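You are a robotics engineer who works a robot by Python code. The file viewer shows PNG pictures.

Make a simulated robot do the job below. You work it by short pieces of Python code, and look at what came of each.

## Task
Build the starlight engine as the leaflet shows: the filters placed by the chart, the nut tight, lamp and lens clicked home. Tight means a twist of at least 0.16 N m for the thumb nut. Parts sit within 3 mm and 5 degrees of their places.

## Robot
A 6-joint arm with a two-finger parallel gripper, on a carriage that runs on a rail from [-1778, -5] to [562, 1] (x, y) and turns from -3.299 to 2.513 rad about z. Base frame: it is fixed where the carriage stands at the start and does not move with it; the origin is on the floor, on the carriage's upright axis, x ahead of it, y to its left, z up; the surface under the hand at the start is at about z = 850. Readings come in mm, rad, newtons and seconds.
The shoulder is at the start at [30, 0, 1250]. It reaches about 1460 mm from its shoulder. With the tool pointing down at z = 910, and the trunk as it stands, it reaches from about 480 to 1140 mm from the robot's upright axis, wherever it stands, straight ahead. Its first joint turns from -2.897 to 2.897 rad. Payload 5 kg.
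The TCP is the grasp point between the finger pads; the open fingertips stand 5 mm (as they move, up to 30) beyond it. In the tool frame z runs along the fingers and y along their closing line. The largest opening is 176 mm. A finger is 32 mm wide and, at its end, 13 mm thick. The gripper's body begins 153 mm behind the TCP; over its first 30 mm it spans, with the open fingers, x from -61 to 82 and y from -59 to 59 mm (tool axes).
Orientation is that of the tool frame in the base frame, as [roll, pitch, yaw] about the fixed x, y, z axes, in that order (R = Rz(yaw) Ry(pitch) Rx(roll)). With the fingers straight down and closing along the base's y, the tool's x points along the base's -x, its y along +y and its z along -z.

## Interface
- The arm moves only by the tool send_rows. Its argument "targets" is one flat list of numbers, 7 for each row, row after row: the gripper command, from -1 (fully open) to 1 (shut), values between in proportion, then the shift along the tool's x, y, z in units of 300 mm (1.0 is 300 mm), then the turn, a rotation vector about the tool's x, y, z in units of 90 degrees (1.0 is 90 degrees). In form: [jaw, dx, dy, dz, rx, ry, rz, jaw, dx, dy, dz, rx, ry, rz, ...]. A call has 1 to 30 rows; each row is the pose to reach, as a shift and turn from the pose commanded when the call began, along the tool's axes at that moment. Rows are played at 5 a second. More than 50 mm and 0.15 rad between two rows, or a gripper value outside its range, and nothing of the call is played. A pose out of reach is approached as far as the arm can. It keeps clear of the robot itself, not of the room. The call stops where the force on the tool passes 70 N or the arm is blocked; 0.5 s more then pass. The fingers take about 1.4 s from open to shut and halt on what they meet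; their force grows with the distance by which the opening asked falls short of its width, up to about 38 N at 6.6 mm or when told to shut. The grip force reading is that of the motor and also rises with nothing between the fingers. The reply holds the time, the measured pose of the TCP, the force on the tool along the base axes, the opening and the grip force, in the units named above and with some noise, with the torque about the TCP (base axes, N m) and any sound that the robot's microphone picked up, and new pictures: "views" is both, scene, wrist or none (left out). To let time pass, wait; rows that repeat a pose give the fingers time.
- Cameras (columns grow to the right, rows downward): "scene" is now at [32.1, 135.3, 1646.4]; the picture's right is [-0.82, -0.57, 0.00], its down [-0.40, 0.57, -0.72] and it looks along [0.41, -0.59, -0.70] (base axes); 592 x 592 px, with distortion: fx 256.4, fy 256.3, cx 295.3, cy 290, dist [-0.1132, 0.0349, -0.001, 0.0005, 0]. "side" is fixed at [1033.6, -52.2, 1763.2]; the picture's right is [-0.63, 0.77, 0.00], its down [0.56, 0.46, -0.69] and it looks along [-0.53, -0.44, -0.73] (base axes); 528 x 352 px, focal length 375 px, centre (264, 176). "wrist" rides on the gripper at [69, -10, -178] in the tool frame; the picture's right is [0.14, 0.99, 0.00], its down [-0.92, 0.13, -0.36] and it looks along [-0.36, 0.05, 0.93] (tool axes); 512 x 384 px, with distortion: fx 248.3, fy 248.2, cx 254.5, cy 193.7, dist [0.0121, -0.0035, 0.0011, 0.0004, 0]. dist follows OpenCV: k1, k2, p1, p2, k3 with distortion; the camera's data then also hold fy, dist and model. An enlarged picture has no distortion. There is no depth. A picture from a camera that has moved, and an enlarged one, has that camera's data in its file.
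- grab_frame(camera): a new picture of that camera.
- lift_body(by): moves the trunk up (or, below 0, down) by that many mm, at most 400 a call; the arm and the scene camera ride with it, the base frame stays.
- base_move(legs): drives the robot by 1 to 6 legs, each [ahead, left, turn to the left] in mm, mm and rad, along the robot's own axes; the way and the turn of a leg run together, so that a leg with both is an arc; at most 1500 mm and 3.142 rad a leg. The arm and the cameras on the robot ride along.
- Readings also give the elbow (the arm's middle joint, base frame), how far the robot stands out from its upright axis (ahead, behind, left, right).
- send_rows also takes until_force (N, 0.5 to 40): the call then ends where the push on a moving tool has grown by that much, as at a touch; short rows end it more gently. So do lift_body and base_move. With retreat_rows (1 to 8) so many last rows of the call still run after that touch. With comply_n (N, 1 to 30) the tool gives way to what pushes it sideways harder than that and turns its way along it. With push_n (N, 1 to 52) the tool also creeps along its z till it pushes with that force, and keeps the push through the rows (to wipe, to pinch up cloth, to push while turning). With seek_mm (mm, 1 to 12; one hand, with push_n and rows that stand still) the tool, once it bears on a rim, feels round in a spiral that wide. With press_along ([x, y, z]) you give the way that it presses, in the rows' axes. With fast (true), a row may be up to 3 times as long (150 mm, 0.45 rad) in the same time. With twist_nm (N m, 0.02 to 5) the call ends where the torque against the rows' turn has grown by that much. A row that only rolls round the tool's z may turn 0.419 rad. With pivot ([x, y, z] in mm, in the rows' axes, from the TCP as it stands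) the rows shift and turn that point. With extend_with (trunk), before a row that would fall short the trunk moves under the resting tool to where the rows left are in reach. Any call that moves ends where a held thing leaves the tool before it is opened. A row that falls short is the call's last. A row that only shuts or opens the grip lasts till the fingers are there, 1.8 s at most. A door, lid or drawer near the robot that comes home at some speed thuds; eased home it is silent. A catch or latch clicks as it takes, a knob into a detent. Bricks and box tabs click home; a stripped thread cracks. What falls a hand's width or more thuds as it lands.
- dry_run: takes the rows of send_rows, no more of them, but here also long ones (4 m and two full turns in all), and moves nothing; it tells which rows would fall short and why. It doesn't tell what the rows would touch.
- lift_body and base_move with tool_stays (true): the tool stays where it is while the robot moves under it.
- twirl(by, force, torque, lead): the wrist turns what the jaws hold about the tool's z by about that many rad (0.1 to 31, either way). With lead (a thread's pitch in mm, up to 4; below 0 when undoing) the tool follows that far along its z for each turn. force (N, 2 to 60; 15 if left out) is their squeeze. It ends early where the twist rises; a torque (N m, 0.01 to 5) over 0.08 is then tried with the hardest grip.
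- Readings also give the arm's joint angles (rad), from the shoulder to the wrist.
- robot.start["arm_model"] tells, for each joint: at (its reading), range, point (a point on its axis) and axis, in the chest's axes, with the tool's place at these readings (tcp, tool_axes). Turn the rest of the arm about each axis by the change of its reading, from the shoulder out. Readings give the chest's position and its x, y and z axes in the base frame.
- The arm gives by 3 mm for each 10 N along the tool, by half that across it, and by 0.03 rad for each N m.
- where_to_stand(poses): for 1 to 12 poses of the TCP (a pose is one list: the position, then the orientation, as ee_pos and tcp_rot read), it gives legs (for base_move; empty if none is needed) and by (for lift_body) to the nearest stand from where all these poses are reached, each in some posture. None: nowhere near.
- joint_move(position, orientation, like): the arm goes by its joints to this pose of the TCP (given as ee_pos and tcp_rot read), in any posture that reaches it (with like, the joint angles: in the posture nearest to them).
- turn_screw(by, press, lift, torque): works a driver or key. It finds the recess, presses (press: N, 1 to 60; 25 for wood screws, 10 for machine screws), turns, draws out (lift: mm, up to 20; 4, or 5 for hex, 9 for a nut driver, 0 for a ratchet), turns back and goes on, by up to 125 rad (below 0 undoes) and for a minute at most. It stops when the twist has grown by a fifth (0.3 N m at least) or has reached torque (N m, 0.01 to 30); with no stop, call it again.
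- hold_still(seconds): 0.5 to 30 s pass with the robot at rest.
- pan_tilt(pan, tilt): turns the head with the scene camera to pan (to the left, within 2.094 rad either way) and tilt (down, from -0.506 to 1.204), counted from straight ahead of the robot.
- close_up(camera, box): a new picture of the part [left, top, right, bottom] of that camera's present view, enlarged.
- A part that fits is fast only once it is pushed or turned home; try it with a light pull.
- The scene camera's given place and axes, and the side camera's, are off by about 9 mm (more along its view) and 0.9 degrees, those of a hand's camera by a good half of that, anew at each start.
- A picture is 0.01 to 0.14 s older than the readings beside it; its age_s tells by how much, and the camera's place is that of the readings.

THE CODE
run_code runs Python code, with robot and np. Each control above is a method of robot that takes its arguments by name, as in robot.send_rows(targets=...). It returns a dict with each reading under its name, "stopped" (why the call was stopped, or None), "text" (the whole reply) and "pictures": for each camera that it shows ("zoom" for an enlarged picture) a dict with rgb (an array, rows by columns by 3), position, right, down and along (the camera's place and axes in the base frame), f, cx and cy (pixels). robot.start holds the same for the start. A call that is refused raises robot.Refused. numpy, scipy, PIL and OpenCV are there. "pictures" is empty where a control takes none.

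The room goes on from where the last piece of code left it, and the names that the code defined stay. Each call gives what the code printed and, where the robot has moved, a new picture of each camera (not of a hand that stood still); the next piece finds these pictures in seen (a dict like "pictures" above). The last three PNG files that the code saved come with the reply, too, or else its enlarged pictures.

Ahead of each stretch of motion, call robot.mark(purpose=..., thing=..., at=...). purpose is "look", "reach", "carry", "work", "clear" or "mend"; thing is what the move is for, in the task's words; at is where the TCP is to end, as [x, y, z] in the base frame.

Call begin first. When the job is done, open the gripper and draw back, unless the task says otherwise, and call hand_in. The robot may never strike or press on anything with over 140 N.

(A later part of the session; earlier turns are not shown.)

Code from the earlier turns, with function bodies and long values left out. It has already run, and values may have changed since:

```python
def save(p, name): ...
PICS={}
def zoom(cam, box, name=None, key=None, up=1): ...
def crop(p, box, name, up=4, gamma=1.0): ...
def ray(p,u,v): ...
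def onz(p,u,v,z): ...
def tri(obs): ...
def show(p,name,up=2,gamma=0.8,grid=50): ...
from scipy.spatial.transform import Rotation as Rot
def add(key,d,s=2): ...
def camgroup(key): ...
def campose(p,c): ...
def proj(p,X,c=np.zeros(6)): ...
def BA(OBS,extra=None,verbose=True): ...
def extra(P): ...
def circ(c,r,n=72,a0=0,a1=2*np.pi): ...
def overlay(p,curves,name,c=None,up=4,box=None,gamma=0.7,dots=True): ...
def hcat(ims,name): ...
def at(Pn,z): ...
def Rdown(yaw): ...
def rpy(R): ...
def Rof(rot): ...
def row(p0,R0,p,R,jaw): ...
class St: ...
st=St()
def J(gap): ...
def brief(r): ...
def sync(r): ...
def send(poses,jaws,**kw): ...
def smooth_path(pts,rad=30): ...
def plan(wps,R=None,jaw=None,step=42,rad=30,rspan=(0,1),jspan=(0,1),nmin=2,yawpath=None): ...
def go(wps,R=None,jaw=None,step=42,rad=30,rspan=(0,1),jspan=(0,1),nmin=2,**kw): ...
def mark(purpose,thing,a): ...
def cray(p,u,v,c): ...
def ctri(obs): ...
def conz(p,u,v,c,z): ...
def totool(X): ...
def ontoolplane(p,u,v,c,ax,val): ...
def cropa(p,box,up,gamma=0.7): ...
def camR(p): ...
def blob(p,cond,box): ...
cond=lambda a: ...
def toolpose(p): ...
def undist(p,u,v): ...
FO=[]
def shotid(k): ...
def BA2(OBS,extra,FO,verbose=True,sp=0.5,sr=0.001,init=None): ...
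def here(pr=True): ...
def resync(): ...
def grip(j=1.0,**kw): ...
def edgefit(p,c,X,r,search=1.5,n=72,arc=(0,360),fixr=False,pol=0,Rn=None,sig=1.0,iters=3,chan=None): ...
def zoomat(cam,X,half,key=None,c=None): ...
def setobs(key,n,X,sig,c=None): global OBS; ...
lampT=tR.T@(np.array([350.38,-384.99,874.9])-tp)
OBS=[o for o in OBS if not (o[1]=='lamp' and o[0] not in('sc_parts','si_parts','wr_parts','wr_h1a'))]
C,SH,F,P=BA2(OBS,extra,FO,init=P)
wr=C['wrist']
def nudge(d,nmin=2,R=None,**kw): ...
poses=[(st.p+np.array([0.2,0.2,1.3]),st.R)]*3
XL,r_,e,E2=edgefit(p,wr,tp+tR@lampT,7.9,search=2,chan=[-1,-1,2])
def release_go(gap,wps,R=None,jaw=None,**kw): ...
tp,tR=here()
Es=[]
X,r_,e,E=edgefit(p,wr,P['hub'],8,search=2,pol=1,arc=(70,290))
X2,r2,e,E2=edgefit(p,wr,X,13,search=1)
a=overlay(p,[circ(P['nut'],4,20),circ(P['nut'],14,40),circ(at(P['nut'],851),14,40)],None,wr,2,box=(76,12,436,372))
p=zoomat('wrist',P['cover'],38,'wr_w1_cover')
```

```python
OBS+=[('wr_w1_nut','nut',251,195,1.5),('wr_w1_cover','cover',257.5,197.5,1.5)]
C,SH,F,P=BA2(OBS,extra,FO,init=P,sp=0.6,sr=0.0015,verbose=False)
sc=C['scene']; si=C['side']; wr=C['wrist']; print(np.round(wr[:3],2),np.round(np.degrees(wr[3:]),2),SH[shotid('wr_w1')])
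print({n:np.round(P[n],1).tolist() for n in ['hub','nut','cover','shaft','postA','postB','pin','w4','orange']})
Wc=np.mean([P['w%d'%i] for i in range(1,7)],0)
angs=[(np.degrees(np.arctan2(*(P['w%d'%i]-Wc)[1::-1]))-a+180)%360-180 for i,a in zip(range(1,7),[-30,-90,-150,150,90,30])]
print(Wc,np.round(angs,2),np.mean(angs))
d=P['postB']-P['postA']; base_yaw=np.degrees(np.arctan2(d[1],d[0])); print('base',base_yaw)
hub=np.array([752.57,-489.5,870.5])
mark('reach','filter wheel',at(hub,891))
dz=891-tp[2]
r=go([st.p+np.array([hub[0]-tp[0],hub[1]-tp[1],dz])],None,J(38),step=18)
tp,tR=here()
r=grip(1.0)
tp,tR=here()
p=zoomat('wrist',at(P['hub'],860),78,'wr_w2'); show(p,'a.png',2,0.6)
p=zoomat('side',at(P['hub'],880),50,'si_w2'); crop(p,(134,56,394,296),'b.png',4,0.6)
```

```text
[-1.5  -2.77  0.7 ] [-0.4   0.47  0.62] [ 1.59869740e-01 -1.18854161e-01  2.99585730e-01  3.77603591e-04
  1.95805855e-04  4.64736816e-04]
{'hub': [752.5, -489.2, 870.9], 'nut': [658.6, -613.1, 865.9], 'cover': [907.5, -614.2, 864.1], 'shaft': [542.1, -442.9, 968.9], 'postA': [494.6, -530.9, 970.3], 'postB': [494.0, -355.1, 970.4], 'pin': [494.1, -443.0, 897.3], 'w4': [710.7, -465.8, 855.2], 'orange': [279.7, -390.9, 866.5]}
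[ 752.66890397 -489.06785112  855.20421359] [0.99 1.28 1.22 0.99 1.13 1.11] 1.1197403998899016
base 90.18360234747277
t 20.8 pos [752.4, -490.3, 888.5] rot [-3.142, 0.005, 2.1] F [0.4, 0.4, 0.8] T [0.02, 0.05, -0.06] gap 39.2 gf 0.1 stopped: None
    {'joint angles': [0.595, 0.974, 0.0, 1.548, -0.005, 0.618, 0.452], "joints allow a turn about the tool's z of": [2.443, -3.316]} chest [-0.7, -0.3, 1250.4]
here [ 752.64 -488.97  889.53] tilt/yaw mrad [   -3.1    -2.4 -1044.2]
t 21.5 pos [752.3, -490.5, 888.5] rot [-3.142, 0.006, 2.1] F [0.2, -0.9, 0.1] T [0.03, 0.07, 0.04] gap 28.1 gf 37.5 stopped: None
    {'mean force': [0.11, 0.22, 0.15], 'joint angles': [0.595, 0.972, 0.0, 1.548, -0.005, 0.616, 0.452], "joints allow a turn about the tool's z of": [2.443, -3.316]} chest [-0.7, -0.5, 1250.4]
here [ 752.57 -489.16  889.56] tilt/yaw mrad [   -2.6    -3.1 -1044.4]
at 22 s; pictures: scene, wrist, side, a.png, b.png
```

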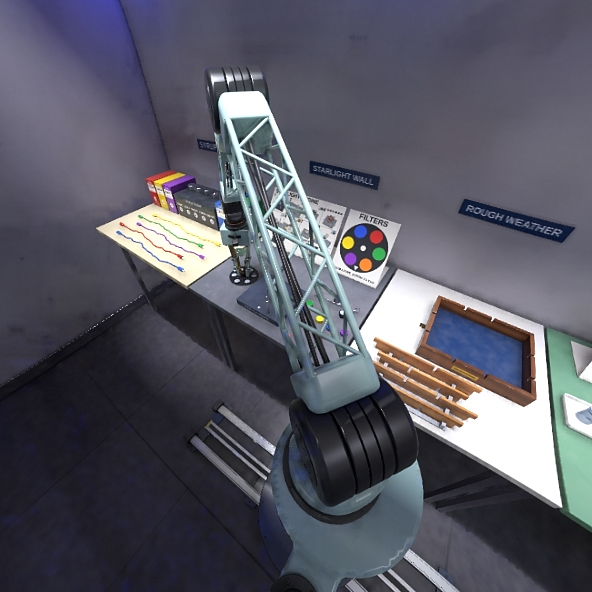

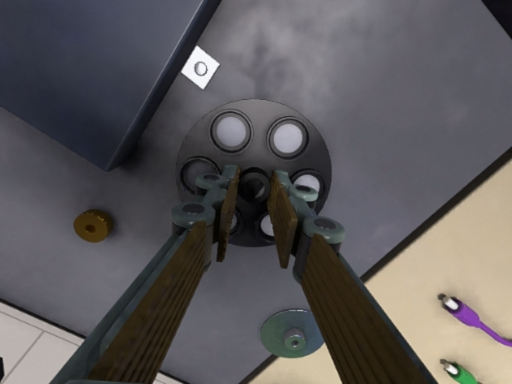

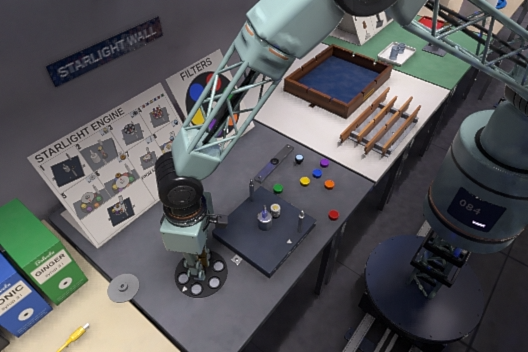

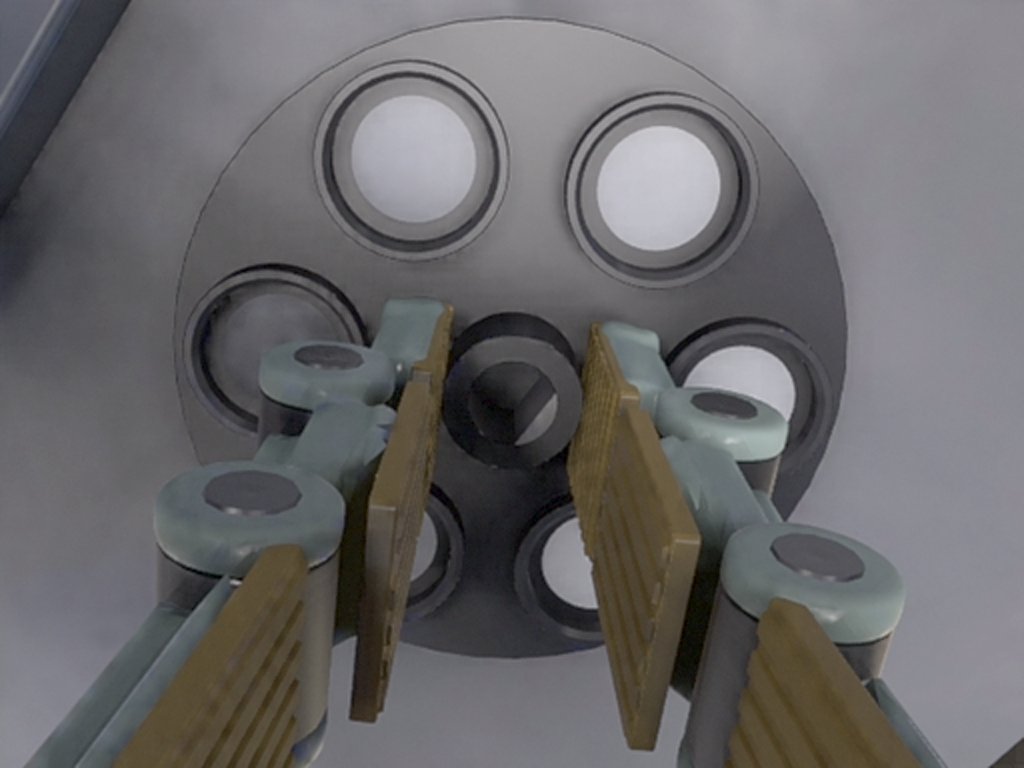

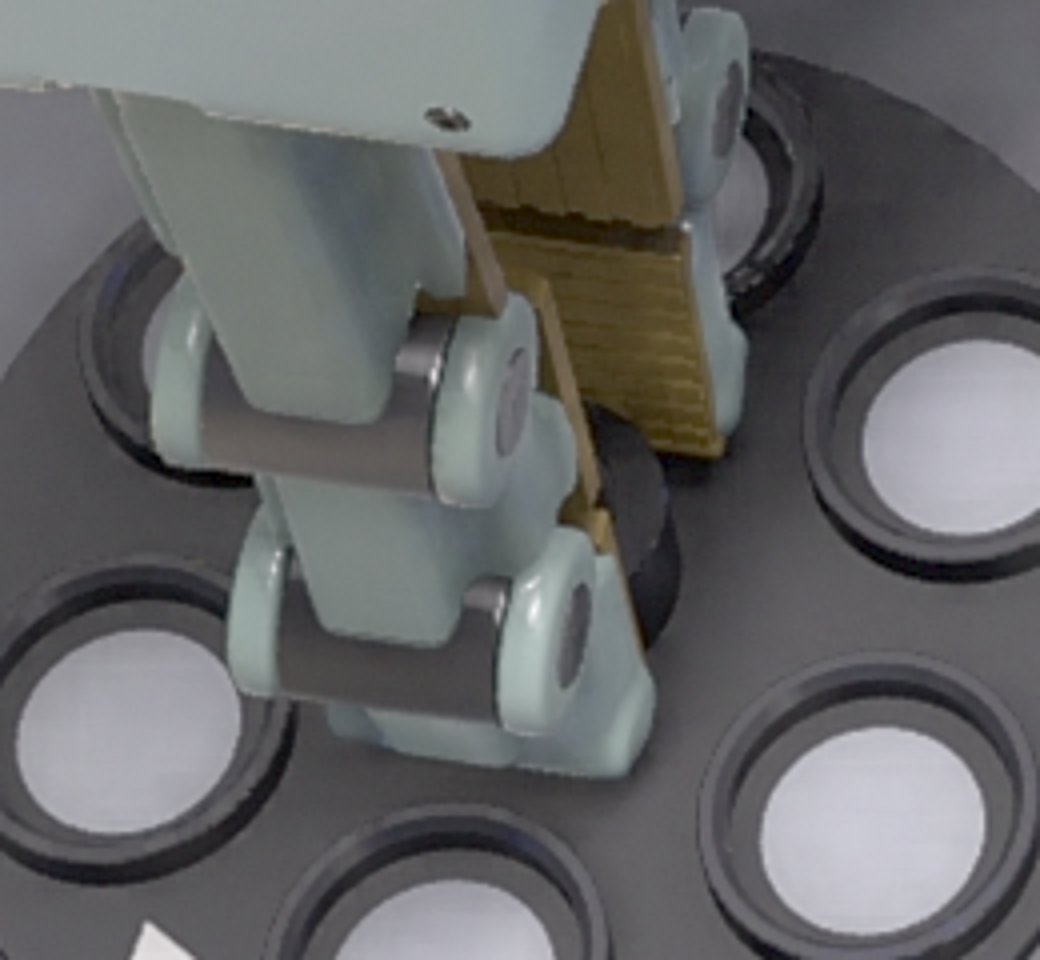

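```python
p=PICS['wr_w2']
W4,r_,e,E=edgefit(p,wr,P['w4'],12,search=2,pol=-1); print(W4,r_,e)
W5,r_,e,E=edgefit(p,wr,P['w5'],12,search=2,pol=-1); print(W5,r_,e)
D,r_,e,E=edgefit(p,wr,at(P['hub'],854.3),70,search=1.5,arc=[(45,200),(-75,-45)]); print('disc',D,r_,e)
p=zoomat('wrist',P['hub'],16,'wr_w2_hub')
Hh,r_,e,E=edgefit(p,wr,P['hub'],8.8,search=1.2,pol=1,arc=(70,290)); print('hole',Hh,r_,e)
d=W5-W4; wy=np.degrees(np.arctan2(d[1],d[0]))-30; print('wheel yaw',wy,np.linalg.norm(d))
wheelT=dict(w4=tR.T@(W4-tp),w5=tR.T@(W5-tp),disc=tR.T@(D-tp),hub=tR.T@(Hh-tp)); print(wheelT)
turn=90.18-1.12
yaw_now=np.degrees(Rot.from_matrix(tR@Rdown(0).T).as_rotvec()[2]); print(yaw_now)
# wheel underside is 38.5 mm under the TCP; the thread's tip is at 969
S=P['shaft']
resync()
mark('carry','filter wheel',at(S,960))
r=go([at(tp,1040),[S[0],S[1]+1.2,1040],[S[0],S[1]+1.2,1018]],Rdown(np.radians(yaw_now+turn)),step=34,rad=45,rspan=(0.12,0.9))
tp,tR=here()
p=zoomat('wrist',tp+np.array([0,0,-35]),78,'wr_w3'); show(p,'a.png',2,0.6)
p=zoomat('side',at(S,960),50,'si_w3'); crop(p,(104,26,424,326),'b.png',3,0.6)
```

```text
[ 710.81275374 -466.00848195  855.21878367] 11.888882999157484 0.04314102680736809
[ 751.67698995 -441.5436155   855.17519631] 11.930850841532573 0.04037564032467682
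disc [ 752.89517531 -489.28119546  854.3       ] 69.30909025822169 0.09987588966324051
hole [ 752.28519904 -488.86098042  870.87327781] 8.232206788252434 0.04892497101399679
wheel yaw 0.9083875904686494 47.627905592095246
{'w4': array([ 41.12839775, -24.45212776,  34.19845701]), 'w5': array([41.75195984, 23.17169466, 34.20844686]), 'disc': array([-0.13225921,  0.24266129, 35.25635297]), 'hub': array([ 0.47513475, -0.0845123 , 18.68088257])}
-59.841574742694306
t 25.5 pos [541.7, -444.0, 1017.2] rot [3.14, -0.005, -2.633] F [0.5, 0.4, -0.1] T [0.0, 0.05, -0.01] gap 28.1 gf 37.0 stopped: None
    {'joint angles': [0.714, 0.634, 0.0, 2.028, -0.005, 0.482, -1.218], "joints allow a turn about the tool's z of": [4.189, -1.745]} chest [-0.5, -0.7, 1250.4]
here [ 540.94 -442.84 1018.06] tilt/yaw mrad [  1.7   3.  507.8]
at 25 s; pictures: scene, wrist, side, a.png, b.png
```

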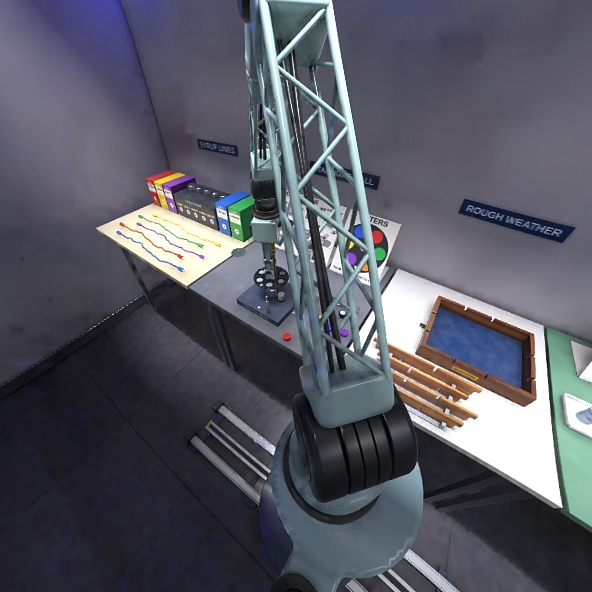

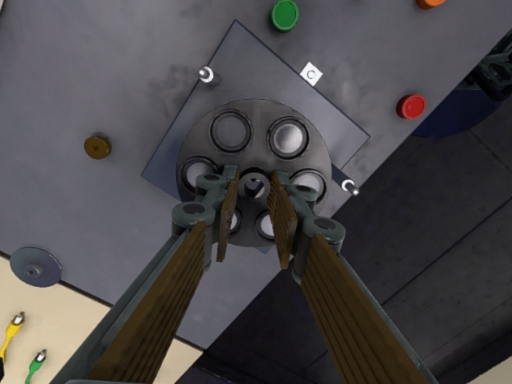

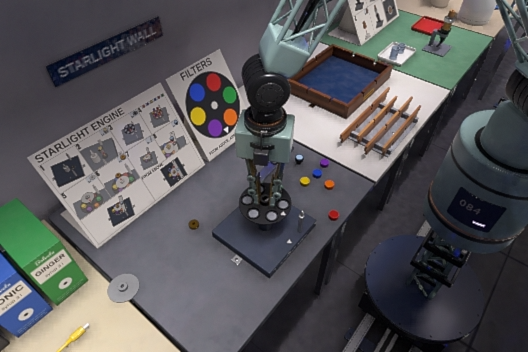

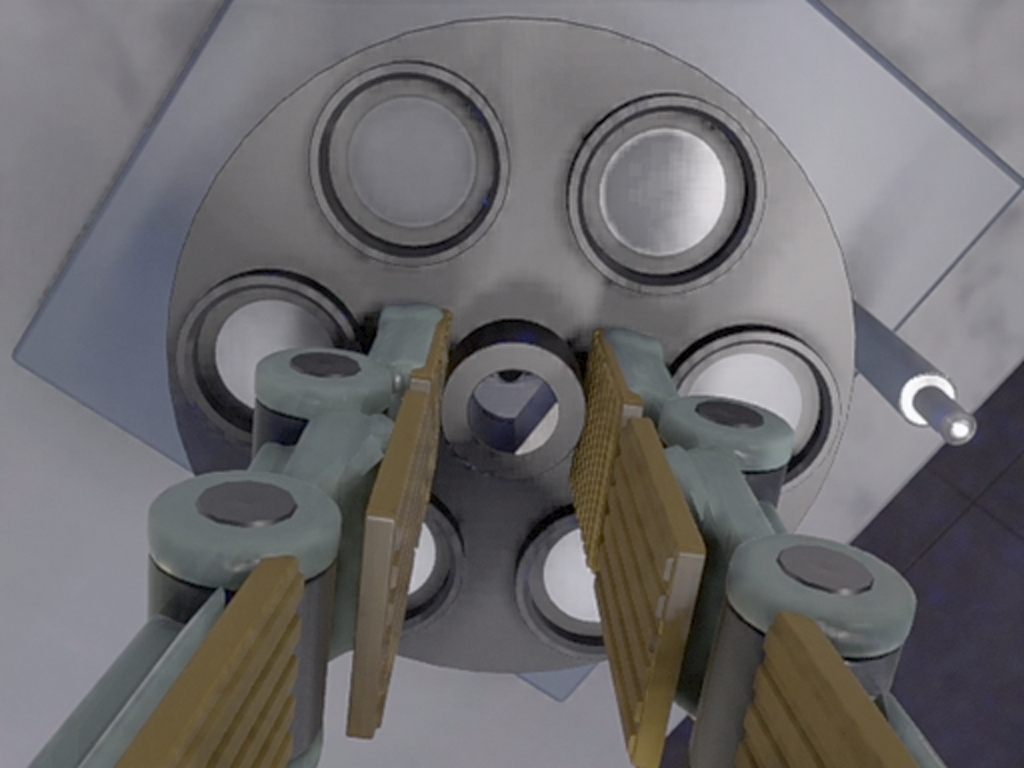

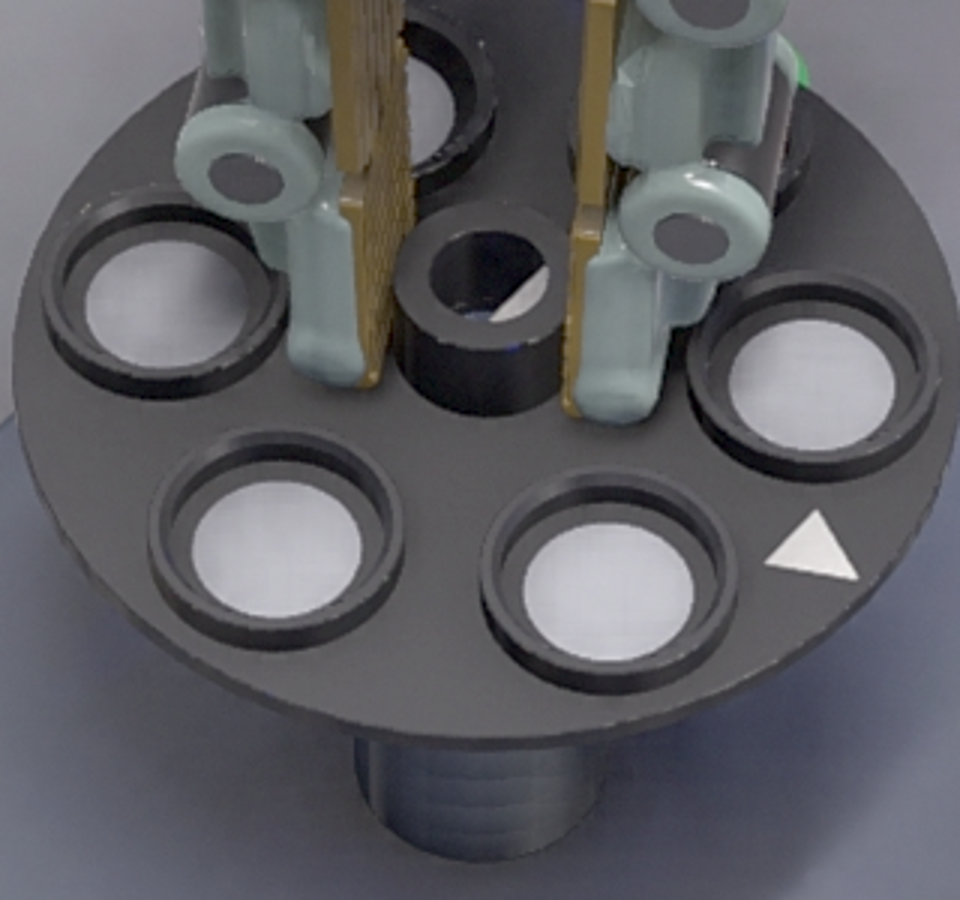

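```python
for n in ['green','red']:
    p=zoomat('wrist',P[n],22,'wr_w3_'+n)
    X,r_,e,E=edgefit(p,wr,P[n],12.0,search=2,pol=1); print(n,np.round(X-P[n],2),round(r_,2),round(e,3)); setobs('wr_w3_'+n,n,X,1.0)
ims=[]
def peek(key,X,curves,h=60,up=4,c=None,gamma=0.7):
    p=PICS[key]; c=wr if c is None else c; u,v=proj(p,X,c)[0]; H_,W_=p['rgb'].shape[:2]
    x0=int(np.clip(u-h,0,W_-2*h)); y0=int(np.clip(v-h,0,H_-2*h)); print(key,'origin',x0,y0,'up',up)
    return overlay(p,curves,None,c,up,box=(x0,y0,x0+2*h,y0+2*h),gamma=gamma)
for n in ['postA','postB']:
    zoomat('wrist',at(P[n],960),15,'wr_w3_'+n); ims.append(peek('wr_w3_'+n,at(P[n],960),[circ(P[n],1.5,12),circ(at(P[n],950.5),7,30)],75,3))
zoomat('wrist',tp+np.array([0,0,-20]),15,'wr_w3_hub'); ims.append(peek('wr_w3_hub',tp+np.array([0,0,-24]),[circ(P['shaft'],3,16)],112,2,gamma=0.5))
hcat(ims,'a.png')
```

```text
green [-0.23  0.73  0.  ] 11.92 0.018
red [-0.1   1.33  0.  ] 11.93 0.02
wr_w3_postA origin 180 116 up 3
wr_w3_postB origin 181 117 up 3
wr_w3_hub origin 143 70 up 2
at 25 s; pictures: a.png
```

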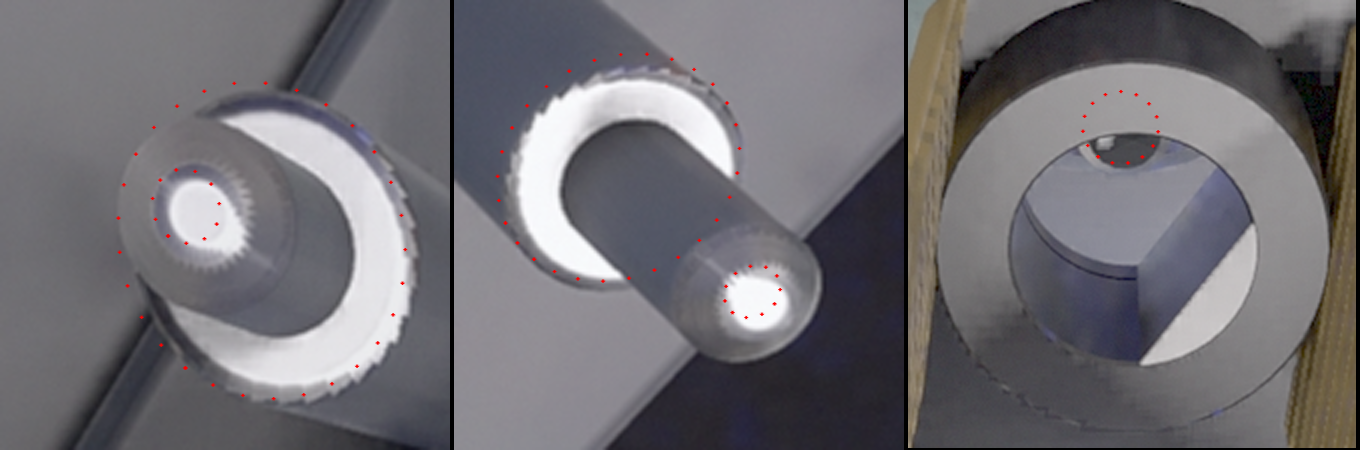

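```python
OBS+=[('wr_w3_postA','postA',245.3,186,1.2),('wr_w3_postB','postB',283,217.7,1.2),('wr_w3_shaft' if False else 'wr_w3_hub','shaft',251,135.5,2.0)]
C,SH,F,P=BA2(OBS,extra,FO,init=P,sp=0.6,sr=0.0015,verbose=False)
sc=C['scene']; si=C['side']; wr=C['wrist']; c1=wr+SH[shotid('wr_w3')]; print(np.round(wr[:3],2),np.round(np.degrees(wr[3:]),2),np.round(SH[shotid('wr_w3')],4))
print({n:np.round(P[n],2).tolist() for n in ['shaft','postA','postB','pin']})
p=PICS['wr_w3_hub']
H1,r1,e,E1=edgefit(p,c1,tp+tR@wheelT['hub'],8.8,search=1.0,pol=1,arc=(150,390)); print('hole',H1,r1,e)
H2,r2,e,E2=edgefit(p,c1,H1,13.9,search=0.8,arc=[(160,260),(-10,60)]); print('hub',H2,r2,e)
H3,r3,e,E3=edgefit(p,c1,H1+[0,0,-17],14,search=0.8,pol=1,arc=(165,255),fixr=True); print('hub foot',H3,r3,e)
p=PICS['wr_w3']
W4,r_,e,E4=edgefit(p,c1,tp+tR@wheelT['w4']+[0,0,4],17,search=1.0,pol=1); print(W4,r_,e)
W5,r_,e,E5=edgefit(p,c1,tp+tR@wheelT['w5']+[0,0,4],17,search=1.0,pol=1); print(W5,r_,e)
d=W5-W4; print('wheel yaw',np.degrees(np.arctan2(d[1],d[0]))-30,np.linalg.norm(d)); d=P['postB']-P['postA']; print('base yaw',np.degrees(np.arctan2(d[1],d[0])))
m=(W4+W5)/2; d=(W5-W4)/np.linalg.norm(W5-W4); print('centre from sockets',m+np.array([d[1],-d[0],0])*41.57)
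hcat([overlay(PICS['wr_w3_hub'],[E1,E2,E3],None,c1,2,box=(130,50,390,300),gamma=0.5),overlay(p,[E4,E5],None,c1,3,box=(140,10,400,170))],'a.png')
```

```text
[-1.47 -2.74  0.7 ] [-0.39  0.46  0.61] [-0.1348 -0.1772  0.2004  0.0004 -0.0007 -0.0015]
{'shaft': [542.1, -442.84, 968.98], 'postA': [494.56, -530.88, 970.43], 'postB': [494.06, -355.03, 970.48], 'pin': [494.1, -442.95, 897.37]}
hole [ 540.99146847 -443.27785462  999.37524011] 8.721128731431827 0.018772731726597942
hub [ 541.09048146 -443.20248353  999.37524011] 13.695088258846287 0.01629871992339704
hub foot [ 541.22241188 -443.02714197  982.37524011] 14 0.020845628195509038
[ 517.20090414 -484.52870421  987.90004132] 16.708706150969288 0.04657578363281748
[ 493.22673609 -442.94373156  988.00218734] 16.698363676047713 0.0487908441362215
wheel yaw 89.9638949487807 48.00084497613651
base yaw 90.16190509758798
centre from sockets [ 541.22750517 -442.97395492  987.95111433]
at 25 s; pictures: a.png
```

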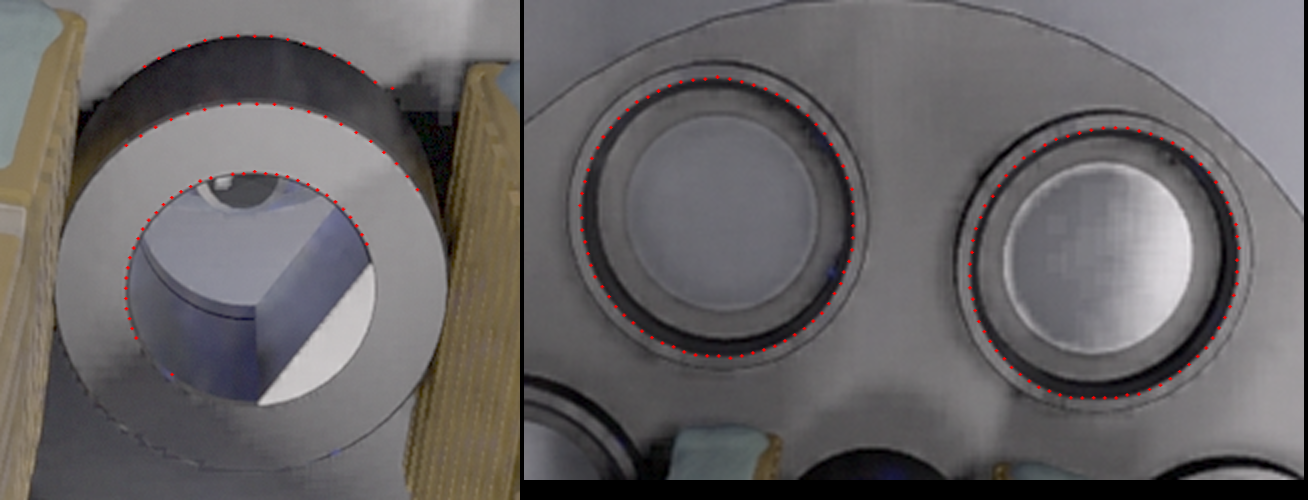

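```python
b=st.p.copy()
poses=[(b+np.array([0.9,0.7,-dz]),st.R) for dz in [5,12,19,26,33]]
r=send(poses,[1.0]*len(poses),until_force=5)
tp,tR=here()
p=zoomat('wrist',tp+np.array([0,0,-20]),15,'wr_w4_hub')
H2,r2,e,E2=edgefit(p,wr,tp+tR@wheelT['hub'],13.7,search=1,arc=[(160,260),(-10,60)]); print('hub',H2,r2,e)
T,r3,e,E3=edgefit(p,wr,P['shaft'],3.0,search=0.9); print('tip',T,r3,e)
overlay(p,[E2,E3],'a.png',wr,3,box=(130,50,390,300),gamma=0.5);
```

```text
t 27.2 pos [543.5, -442.7, 984.4] rot [3.141, -0.003, -2.633] F [0.2, -0.3, -1.2] T [-0.04, -0.01, 0.01] gap 28.1 gf 37.5 stopped: None
    {'joint angles': [0.71, 0.679, 0.0, 2.037, -0.005, 0.426, -1.215], "joints allow a turn about the tool's z of": [4.189, -1.745]} chest [-0.6, -0.5, 1250.4]
here [ 542.73 -442.2   985.08] tilt/yaw mrad [ -2.1   2.6 509. ]
hub [ 542.84639175 -442.29835979  966.40259991] 13.597549818428323 0.013320976552991005
tip [ 542.4383598  -442.99696072  968.98138389] 2.9737820862329745 0.014885388192638458
at 27 s; pictures: scene, wrist, side, a.png
```

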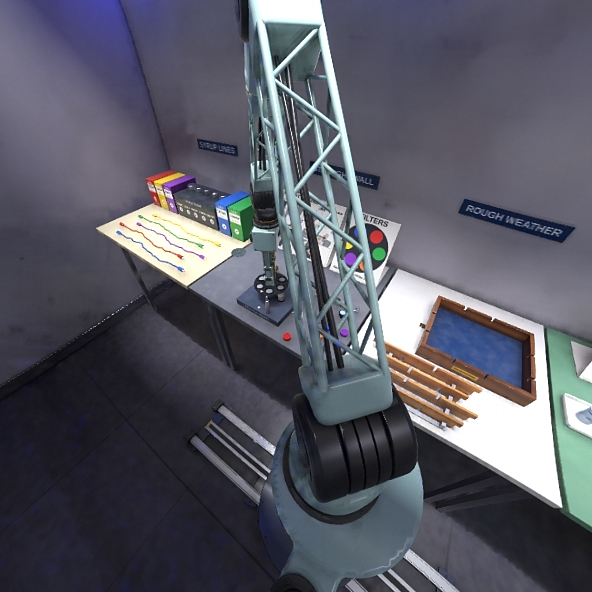

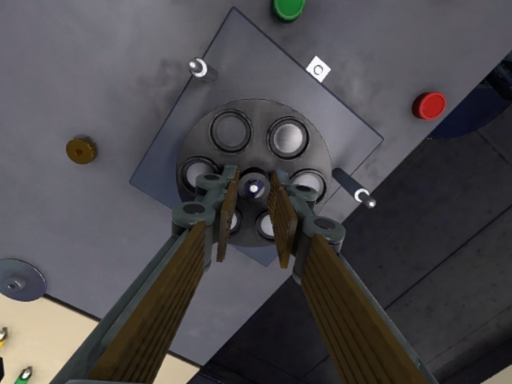

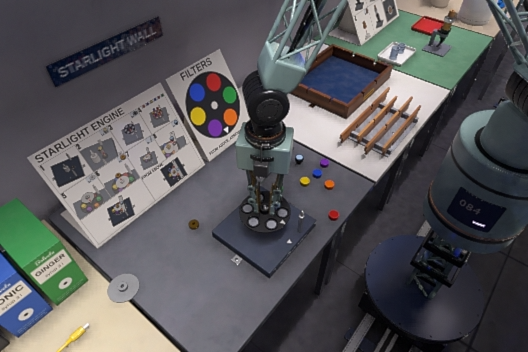

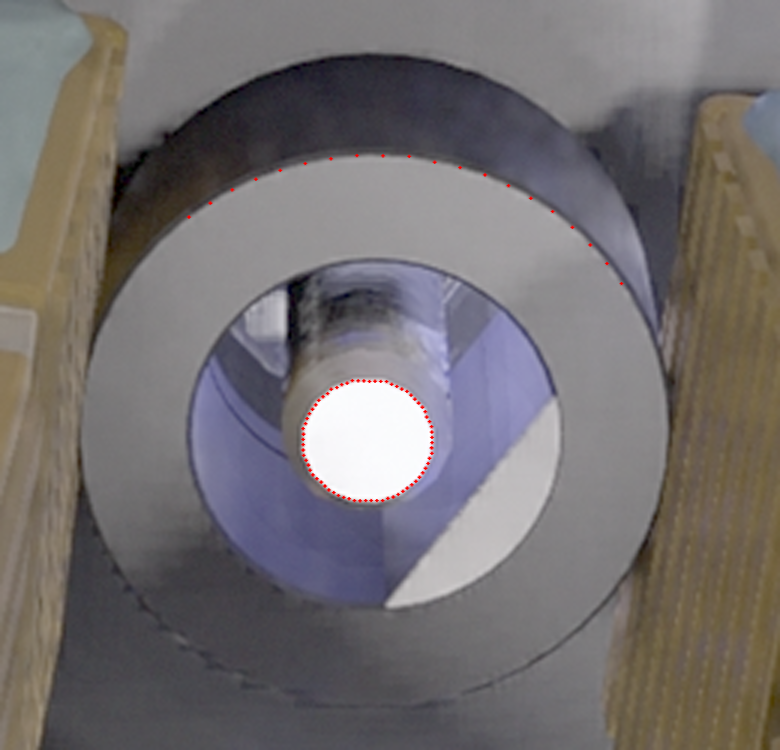

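```python
b=st.p.copy()
poses=[(b+np.array([-0.2,-0.4,-dz]),st.R) for dz in [4,8,12,16,20,24,28]]
r=send(poses,[1.0]*len(poses),until_force=5)
tp,tR=here()
p=zoomat('wrist',tp+np.array([0,0,-20]),15,'wr_w5_hub'); a=overlay(p,[],None,wr,2,box=(106,42,406,342),gamma=0.5)
p=zoomat('side',at(S,935),40,'si_w5'); hcat([a,overlay(p,[circ(at(S,924.5),70,80)],None,si,2,box=(64,26,464,326),gamma=0.6)],'a.png')
```

```text
t 29.1 pos [543.9, -442.9, 966.7] rot [-3.14, -0.007, -2.633] F [-3.7, -1.5, -0.7] T [-0.08, 0.1, 0.04] gap 28.1 gf 37.3 stopped: stopped in row 7: the force on the tool changed by as much as was asked; the commanded pose now lies on the row's line, as far along as the tool got
    {'joint angles': [0.709, 0.707, 0.0, 2.037, -0.016, 0.4, -1.204], "joints allow a turn about the tool's z of": [4.189, -1.745], 'stopped in row 7': "the force on the tool changed by as much as was asked; the commanded pose now lies on the row's line, as far along as the tool got"} chest [-0.8, -0.5, 1250.4]
here [ 543.39 -442.29  966.44] tilt/yaw mrad [ -1.1   8.4 508.9]
at 29 s; pictures: scene, wrist, side, a.png
```

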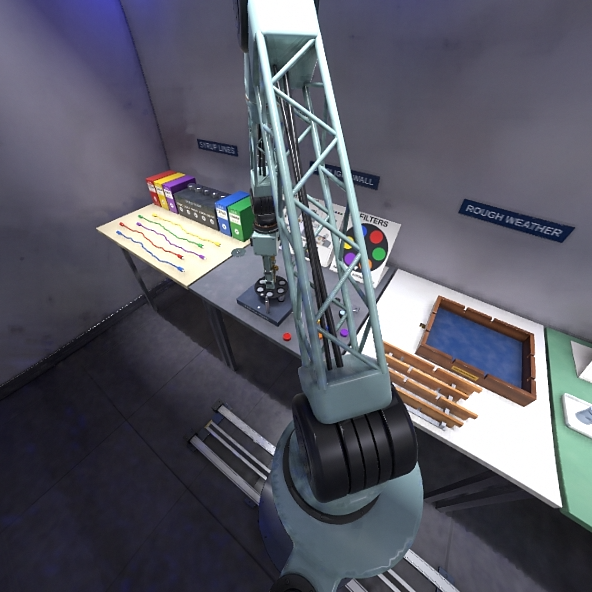

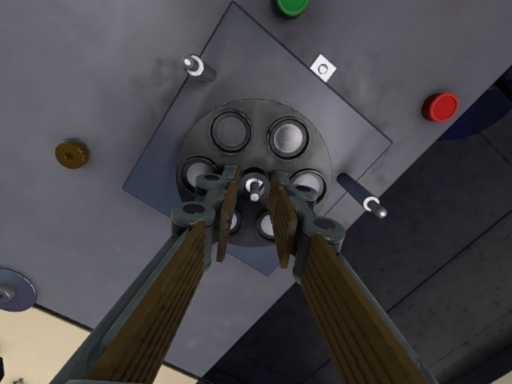

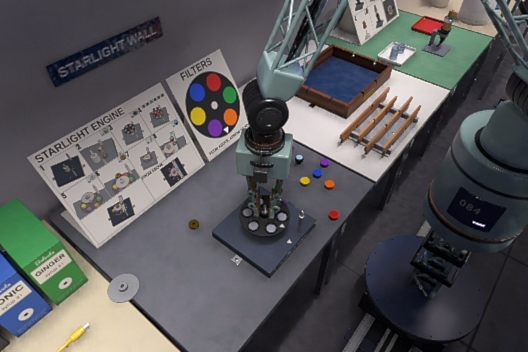

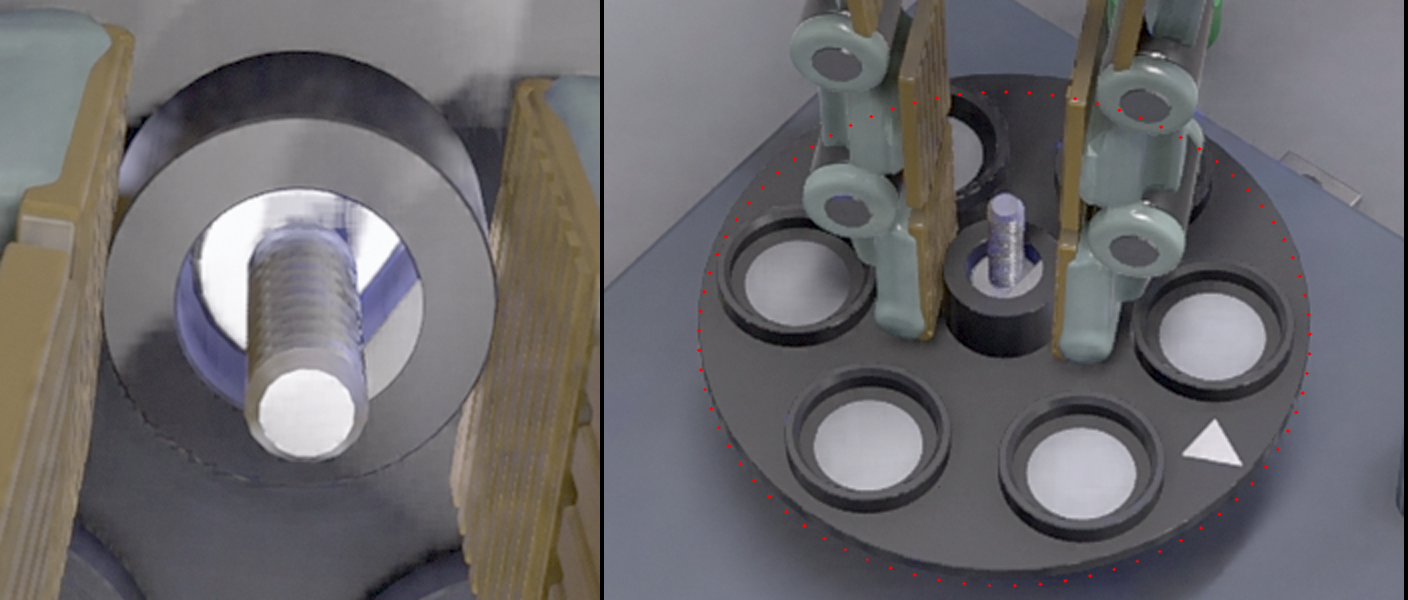

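```python
resync()
poses=[(st.p+np.array([-0.7,-0.3,0]),st.R)]*6
r=send(poses,[1.0]*len(poses),push_n=8)
tp,tR=here()
p=zoomat('wrist',tp+np.array([0,0,-20]),15,'wr_w6_hub'); a=overlay(p,[],None,wr,2,box=(106,42,406,342),gamma=0.5)
p=zoomat('side',at(S,935),40,'si_w6'); hcat([a,overlay(p,[circ(at(S,924.5),70,80)],None,si,2,box=(64,26,464,326),gamma=0.6)],'a.png')
```

```text
t 30.4 pos [543.3, -443.5, 960.7] rot [-3.141, 0.0, -2.633] F [-0.5, -0.8, 4.2] T [-0.01, 0.06, -0.02] gap 28.1 gf 37.7 stopped: None
    {'mean force': [-1.99, -0.99, 3.68], 'joint angles': [0.712, 0.712, 0.0, 2.042, 0.002, 0.387, -1.223], "joints allow a turn about the tool's z of": [4.189, -1.745]} chest [-0.8, -0.4, 1250.4]
here [ 542.86 -441.57  961.43] tilt/yaw mrad [1.700e+00 3.000e-01 5.087e+02]
at 30 s; pictures: scene, wrist, side, a.png
```

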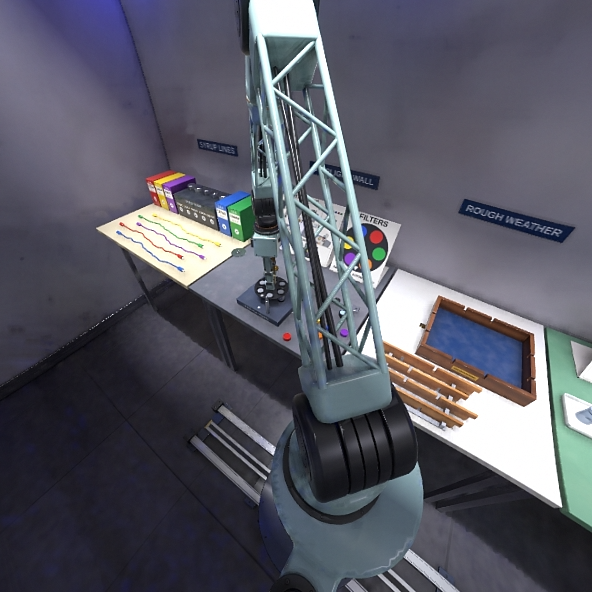

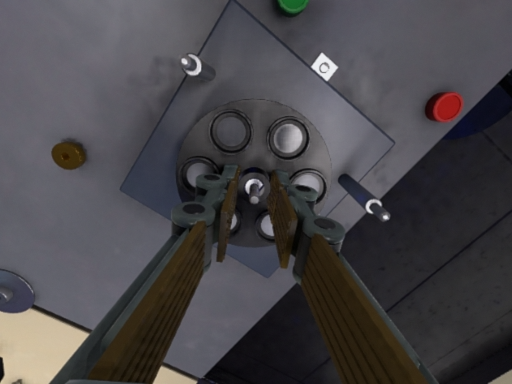

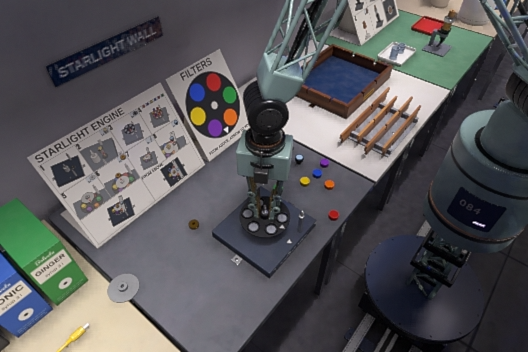

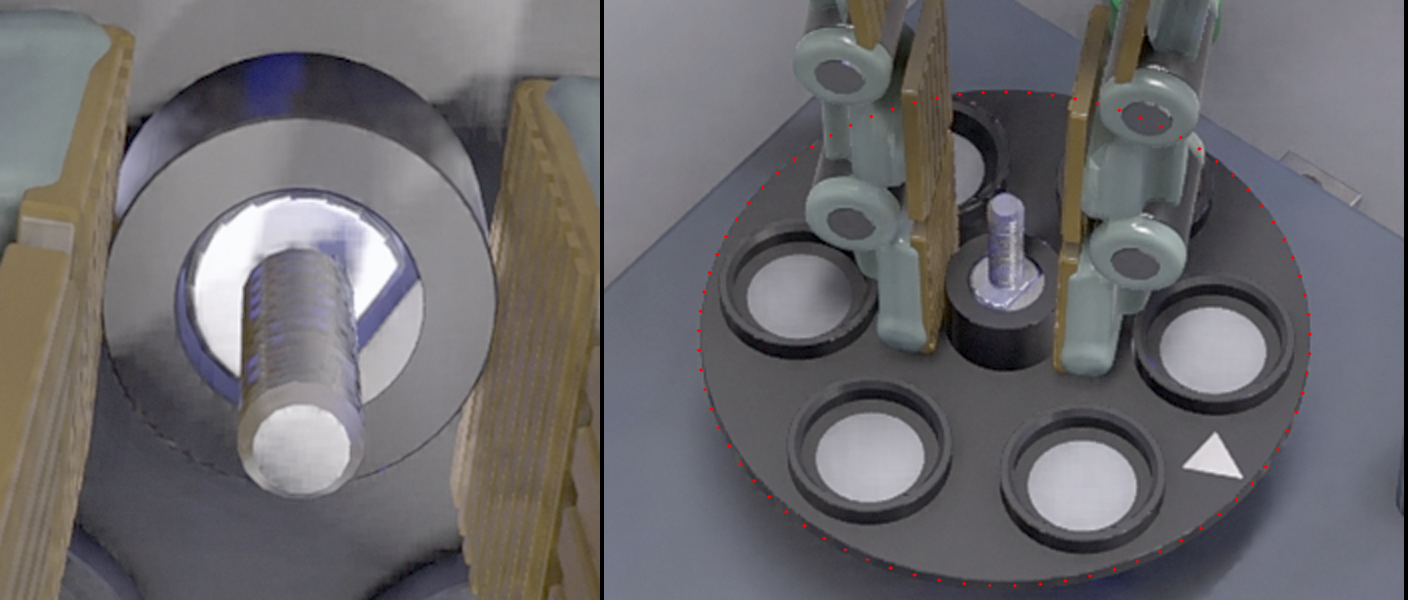

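```python
def Y(deg): return Rdown(np.radians(deg))
ZG=887.5
def fetch(n,yaw,first_release=38,zc=1012):
    X=P[n]
    mark('clear',st.thing,at(st.p,zc))
    b=st.p.copy()
    release_go(first_release,[at(b,zc-12)],step=30)
    st.thing=n+' filter'
    mark('reach',st.thing,at(X,ZG))
    dv=X[:2]-b[:2]; u=dv/np.linalg.norm(dv)
    r=go([at(b[:2]+u*8,zc+6),at(X[:2]-u*25,zc),at(X,935),at(X,ZG)],Y(yaw),J(42),step=40,rad=50,rspan=(0.1,0.75),jspan=(0.2,0.5))
    tp,tR=here()
    r=grip(J(25.5))
    return r
def inhand(n):
    tp,tR=here(False)
    p=zoomat('wrist',tp+tR@np.array([0,0,21]),20,'wr_in_'+n)
    X,r_,e,E=edgefit(p,wr,at(tp,866.4),12.0,search=2.6,pol=1,arc=[(st_yaw(tR)-55,st_yaw(tR)+55),(st_yaw(tR)+125,st_yaw(tR)+235)],iters=4)
    T=tR.T@(X-tp); print(n,'in hand',np.round(T,2),'r',round(r_,2),round(e,3))
    return T,overlay(p,[E],None,wr,1,box=(56,0,456,384))
def st_yaw(tR): return np.degrees(np.arctan2(-tR[1,0],-tR[0,0]))
st.thing='filter wheel'
resync(); st.p[2]-=1.2
r=fetch('orange',29)
fT,a=inhand('orange'); hcat([a],'a.png')
```

```text
t 32.4 pos [543.8, -443.4, 997.6] rot [-3.139, 0.002, -2.633] F [0.0, 0.0, -0.2] T [0.07, 0.03, 0.02] gap 38.2 gf 0.1 stopped: None
    {'joint angles': [0.714, 0.66, 0.0, 2.037, 0.003, 0.442, -1.229], "joints allow a turn about the tool's z of": [4.189, -1.745]} chest [-0.5, -0.9, 1250.4]
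t 35.1 pos [279.3, -392.8, 883.6] rot [3.138, 0.004, -2.631] F [-0.7, 0.0, 0.3] T [0.05, -0.03, 0.01] gap 42.0 gf 0.1 stopped: None
    {'joint angles': [1.007, 0.761, 0.0, 2.505, -0.024, -0.12, -1.492], "joints allow a turn about the tool's z of": [4.538, -1.571]} chest [-0.7, -0.6, 1250.4]
here [ 280.23 -393.7   885.62] tilt/yaw mrad [  3.4  -3.5 508.7]
t 36.0 pos [279.7, -392.5, 883.9] rot [3.14, 0.004, -2.631] F [-1.0, -0.3, -0.2] T [0.0, 0.0, 0.0] gap 30.0 gf 18.0 stopped: None
    {'mean force': [0.36, -0.13, 0.05], 'joint angles': [1.005, 0.761, 0.0, 2.505, -0.024, -0.122, -1.491], "joints allow a turn about the tool's z of": [4.538, -1.571]} chest [-0.7, -0.5, 1250.4]
orange in hand [ 0.37 -0.03 19.51] r 11.97 0.015
at 36 s; pictures: scene, wrist, side, a.png
```

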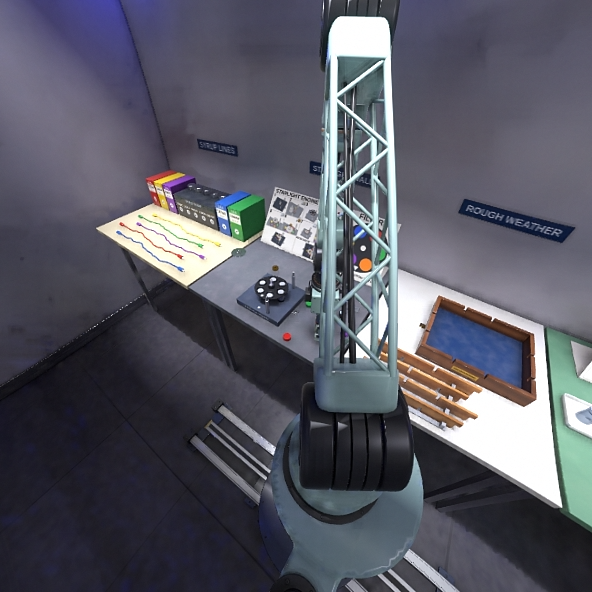

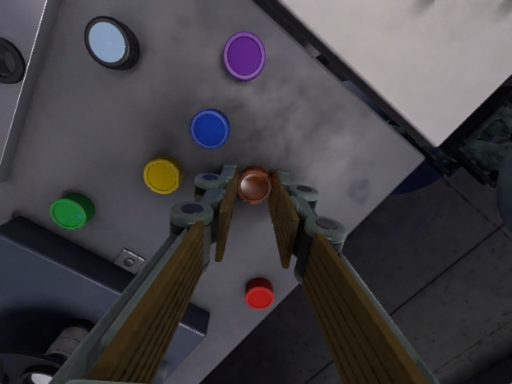

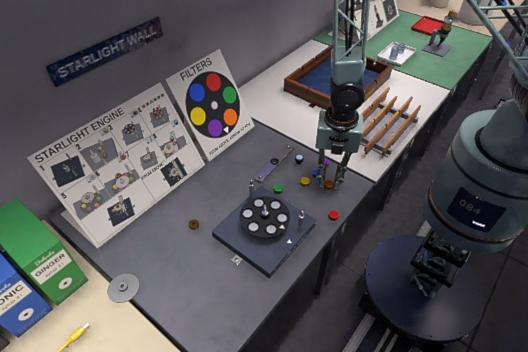

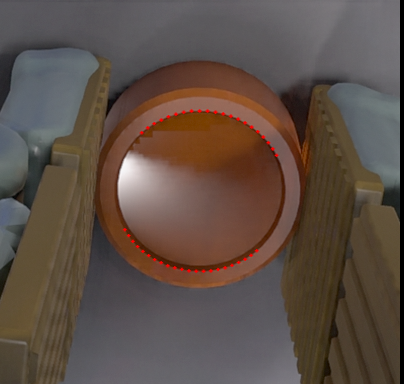

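```python
tp,tR=here(False)
p=PICS['wr_in_orange']; Xo=tp+tR@fT
B,r_,e,E=edgefit(p,wr,Xo+[0,0,-14],15,search=1,arc=(175,245),fixr=True); print('bottom',B-Xo,e)
for n in ['purple','blue','yellow','green','red']:
    p=zoomat('wrist',P[n],22,'wr_o1_'+n)
    X,r_,e,E=edgefit(p,wr,P[n],12.0,search=2.5,pol=1); print(n,np.round(X-P[n],2),round(r_,2),round(e,3)); setobs('wr_o1_'+n,n,X,1.0)
ang=dict(orange=120,purple=60,yellow=0,blue=-60,red=-120,green=180)
S=P['shaft']
def sock(n,z,ctr=None,yaw=0.1):
    ctr=S if ctr is None else ctr; a=np.radians(ang[n]+yaw); return np.array([ctr[0]+48*np.cos(a),ctr[1]+48*np.sin(a),z])
p=zoomat('side',at(S,930),50,'si_wh'); p2=zoomat('scene',at(S,930),50,'sc_wh')
for n in ang:
    X1,r1,e,E=edgefit(p,si,sock(n,926.5),12,search=1.5,pol=-1,sig=0.7); X2,r2,e,E=edgefit(p2,sc,sock(n,926.5),12,search=1.5,pol=-1,sig=0.7)
    X,er=ctri([(p,*proj(p,X1,si)[0],si),(p2,*proj(p2,X2,sc)[0],sc)]); print(n,np.round(X,1),np.round(X-sock(n,926.5),1),er,round(r1,1),round(r2,1))
cv_=[circ(sock('purple',931),18.5,40),circ(sock('purple',926),18.5,20,-1,2.4),circ(sock('yellow',926.3),12,30)]
a=overlay(p,cv_,None,si,5,gamma=0.5)
p=PICS['wr_o1_green']; b=overlay(p,[circ(P['green'],15,40),circ(P['green']-[0,0,14],15,40)],None,wr,2,gamma=0.6); hcat([a,b],'a.png')
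```

```text
bottom [ -0.14370254  -0.22214449 -14.        ] 0.03637765348401858
purple [ 0.   -0.64  0.  ] 11.96 0.011
blue [ 0.19 -0.58  0.  ] 11.94 0.015
yellow [ 0.45 -0.61  0.  ] 11.97 0.022
green [ 0.94 -0.87  0.  ] 11.98 0.022
red [ 0.55 -0.09  0.  ] 11.95 0.025
orange [ 518.5 -401.   927.1] [0.4 0.4 0.6] [0.13, 0.13] 12.0 11.9
purple [ 566.3 -400.8  927. ] [0.3 0.4 0.5] [0.03, 0.03] 12.0 11.9
yellow [ 590.2 -442.3  926.9] [0.1 0.4 0.4] [0.04, 0.04] 12.1 11.9
blue [ 566.3 -483.7  926.8] [0.1 0.7 0.3] [0.2, 0.2] 12.1 12.2
red [ 518.4 -483.8  926.9] [0.3 0.6 0.4] [0.07, 0.07] 12.0 12.0
green [ 494.6 -442.3  927. ] [0.5 0.6 0.5] [0.0, 0.0] 12.0 11.9
at 36 s; pictures: a.png
```

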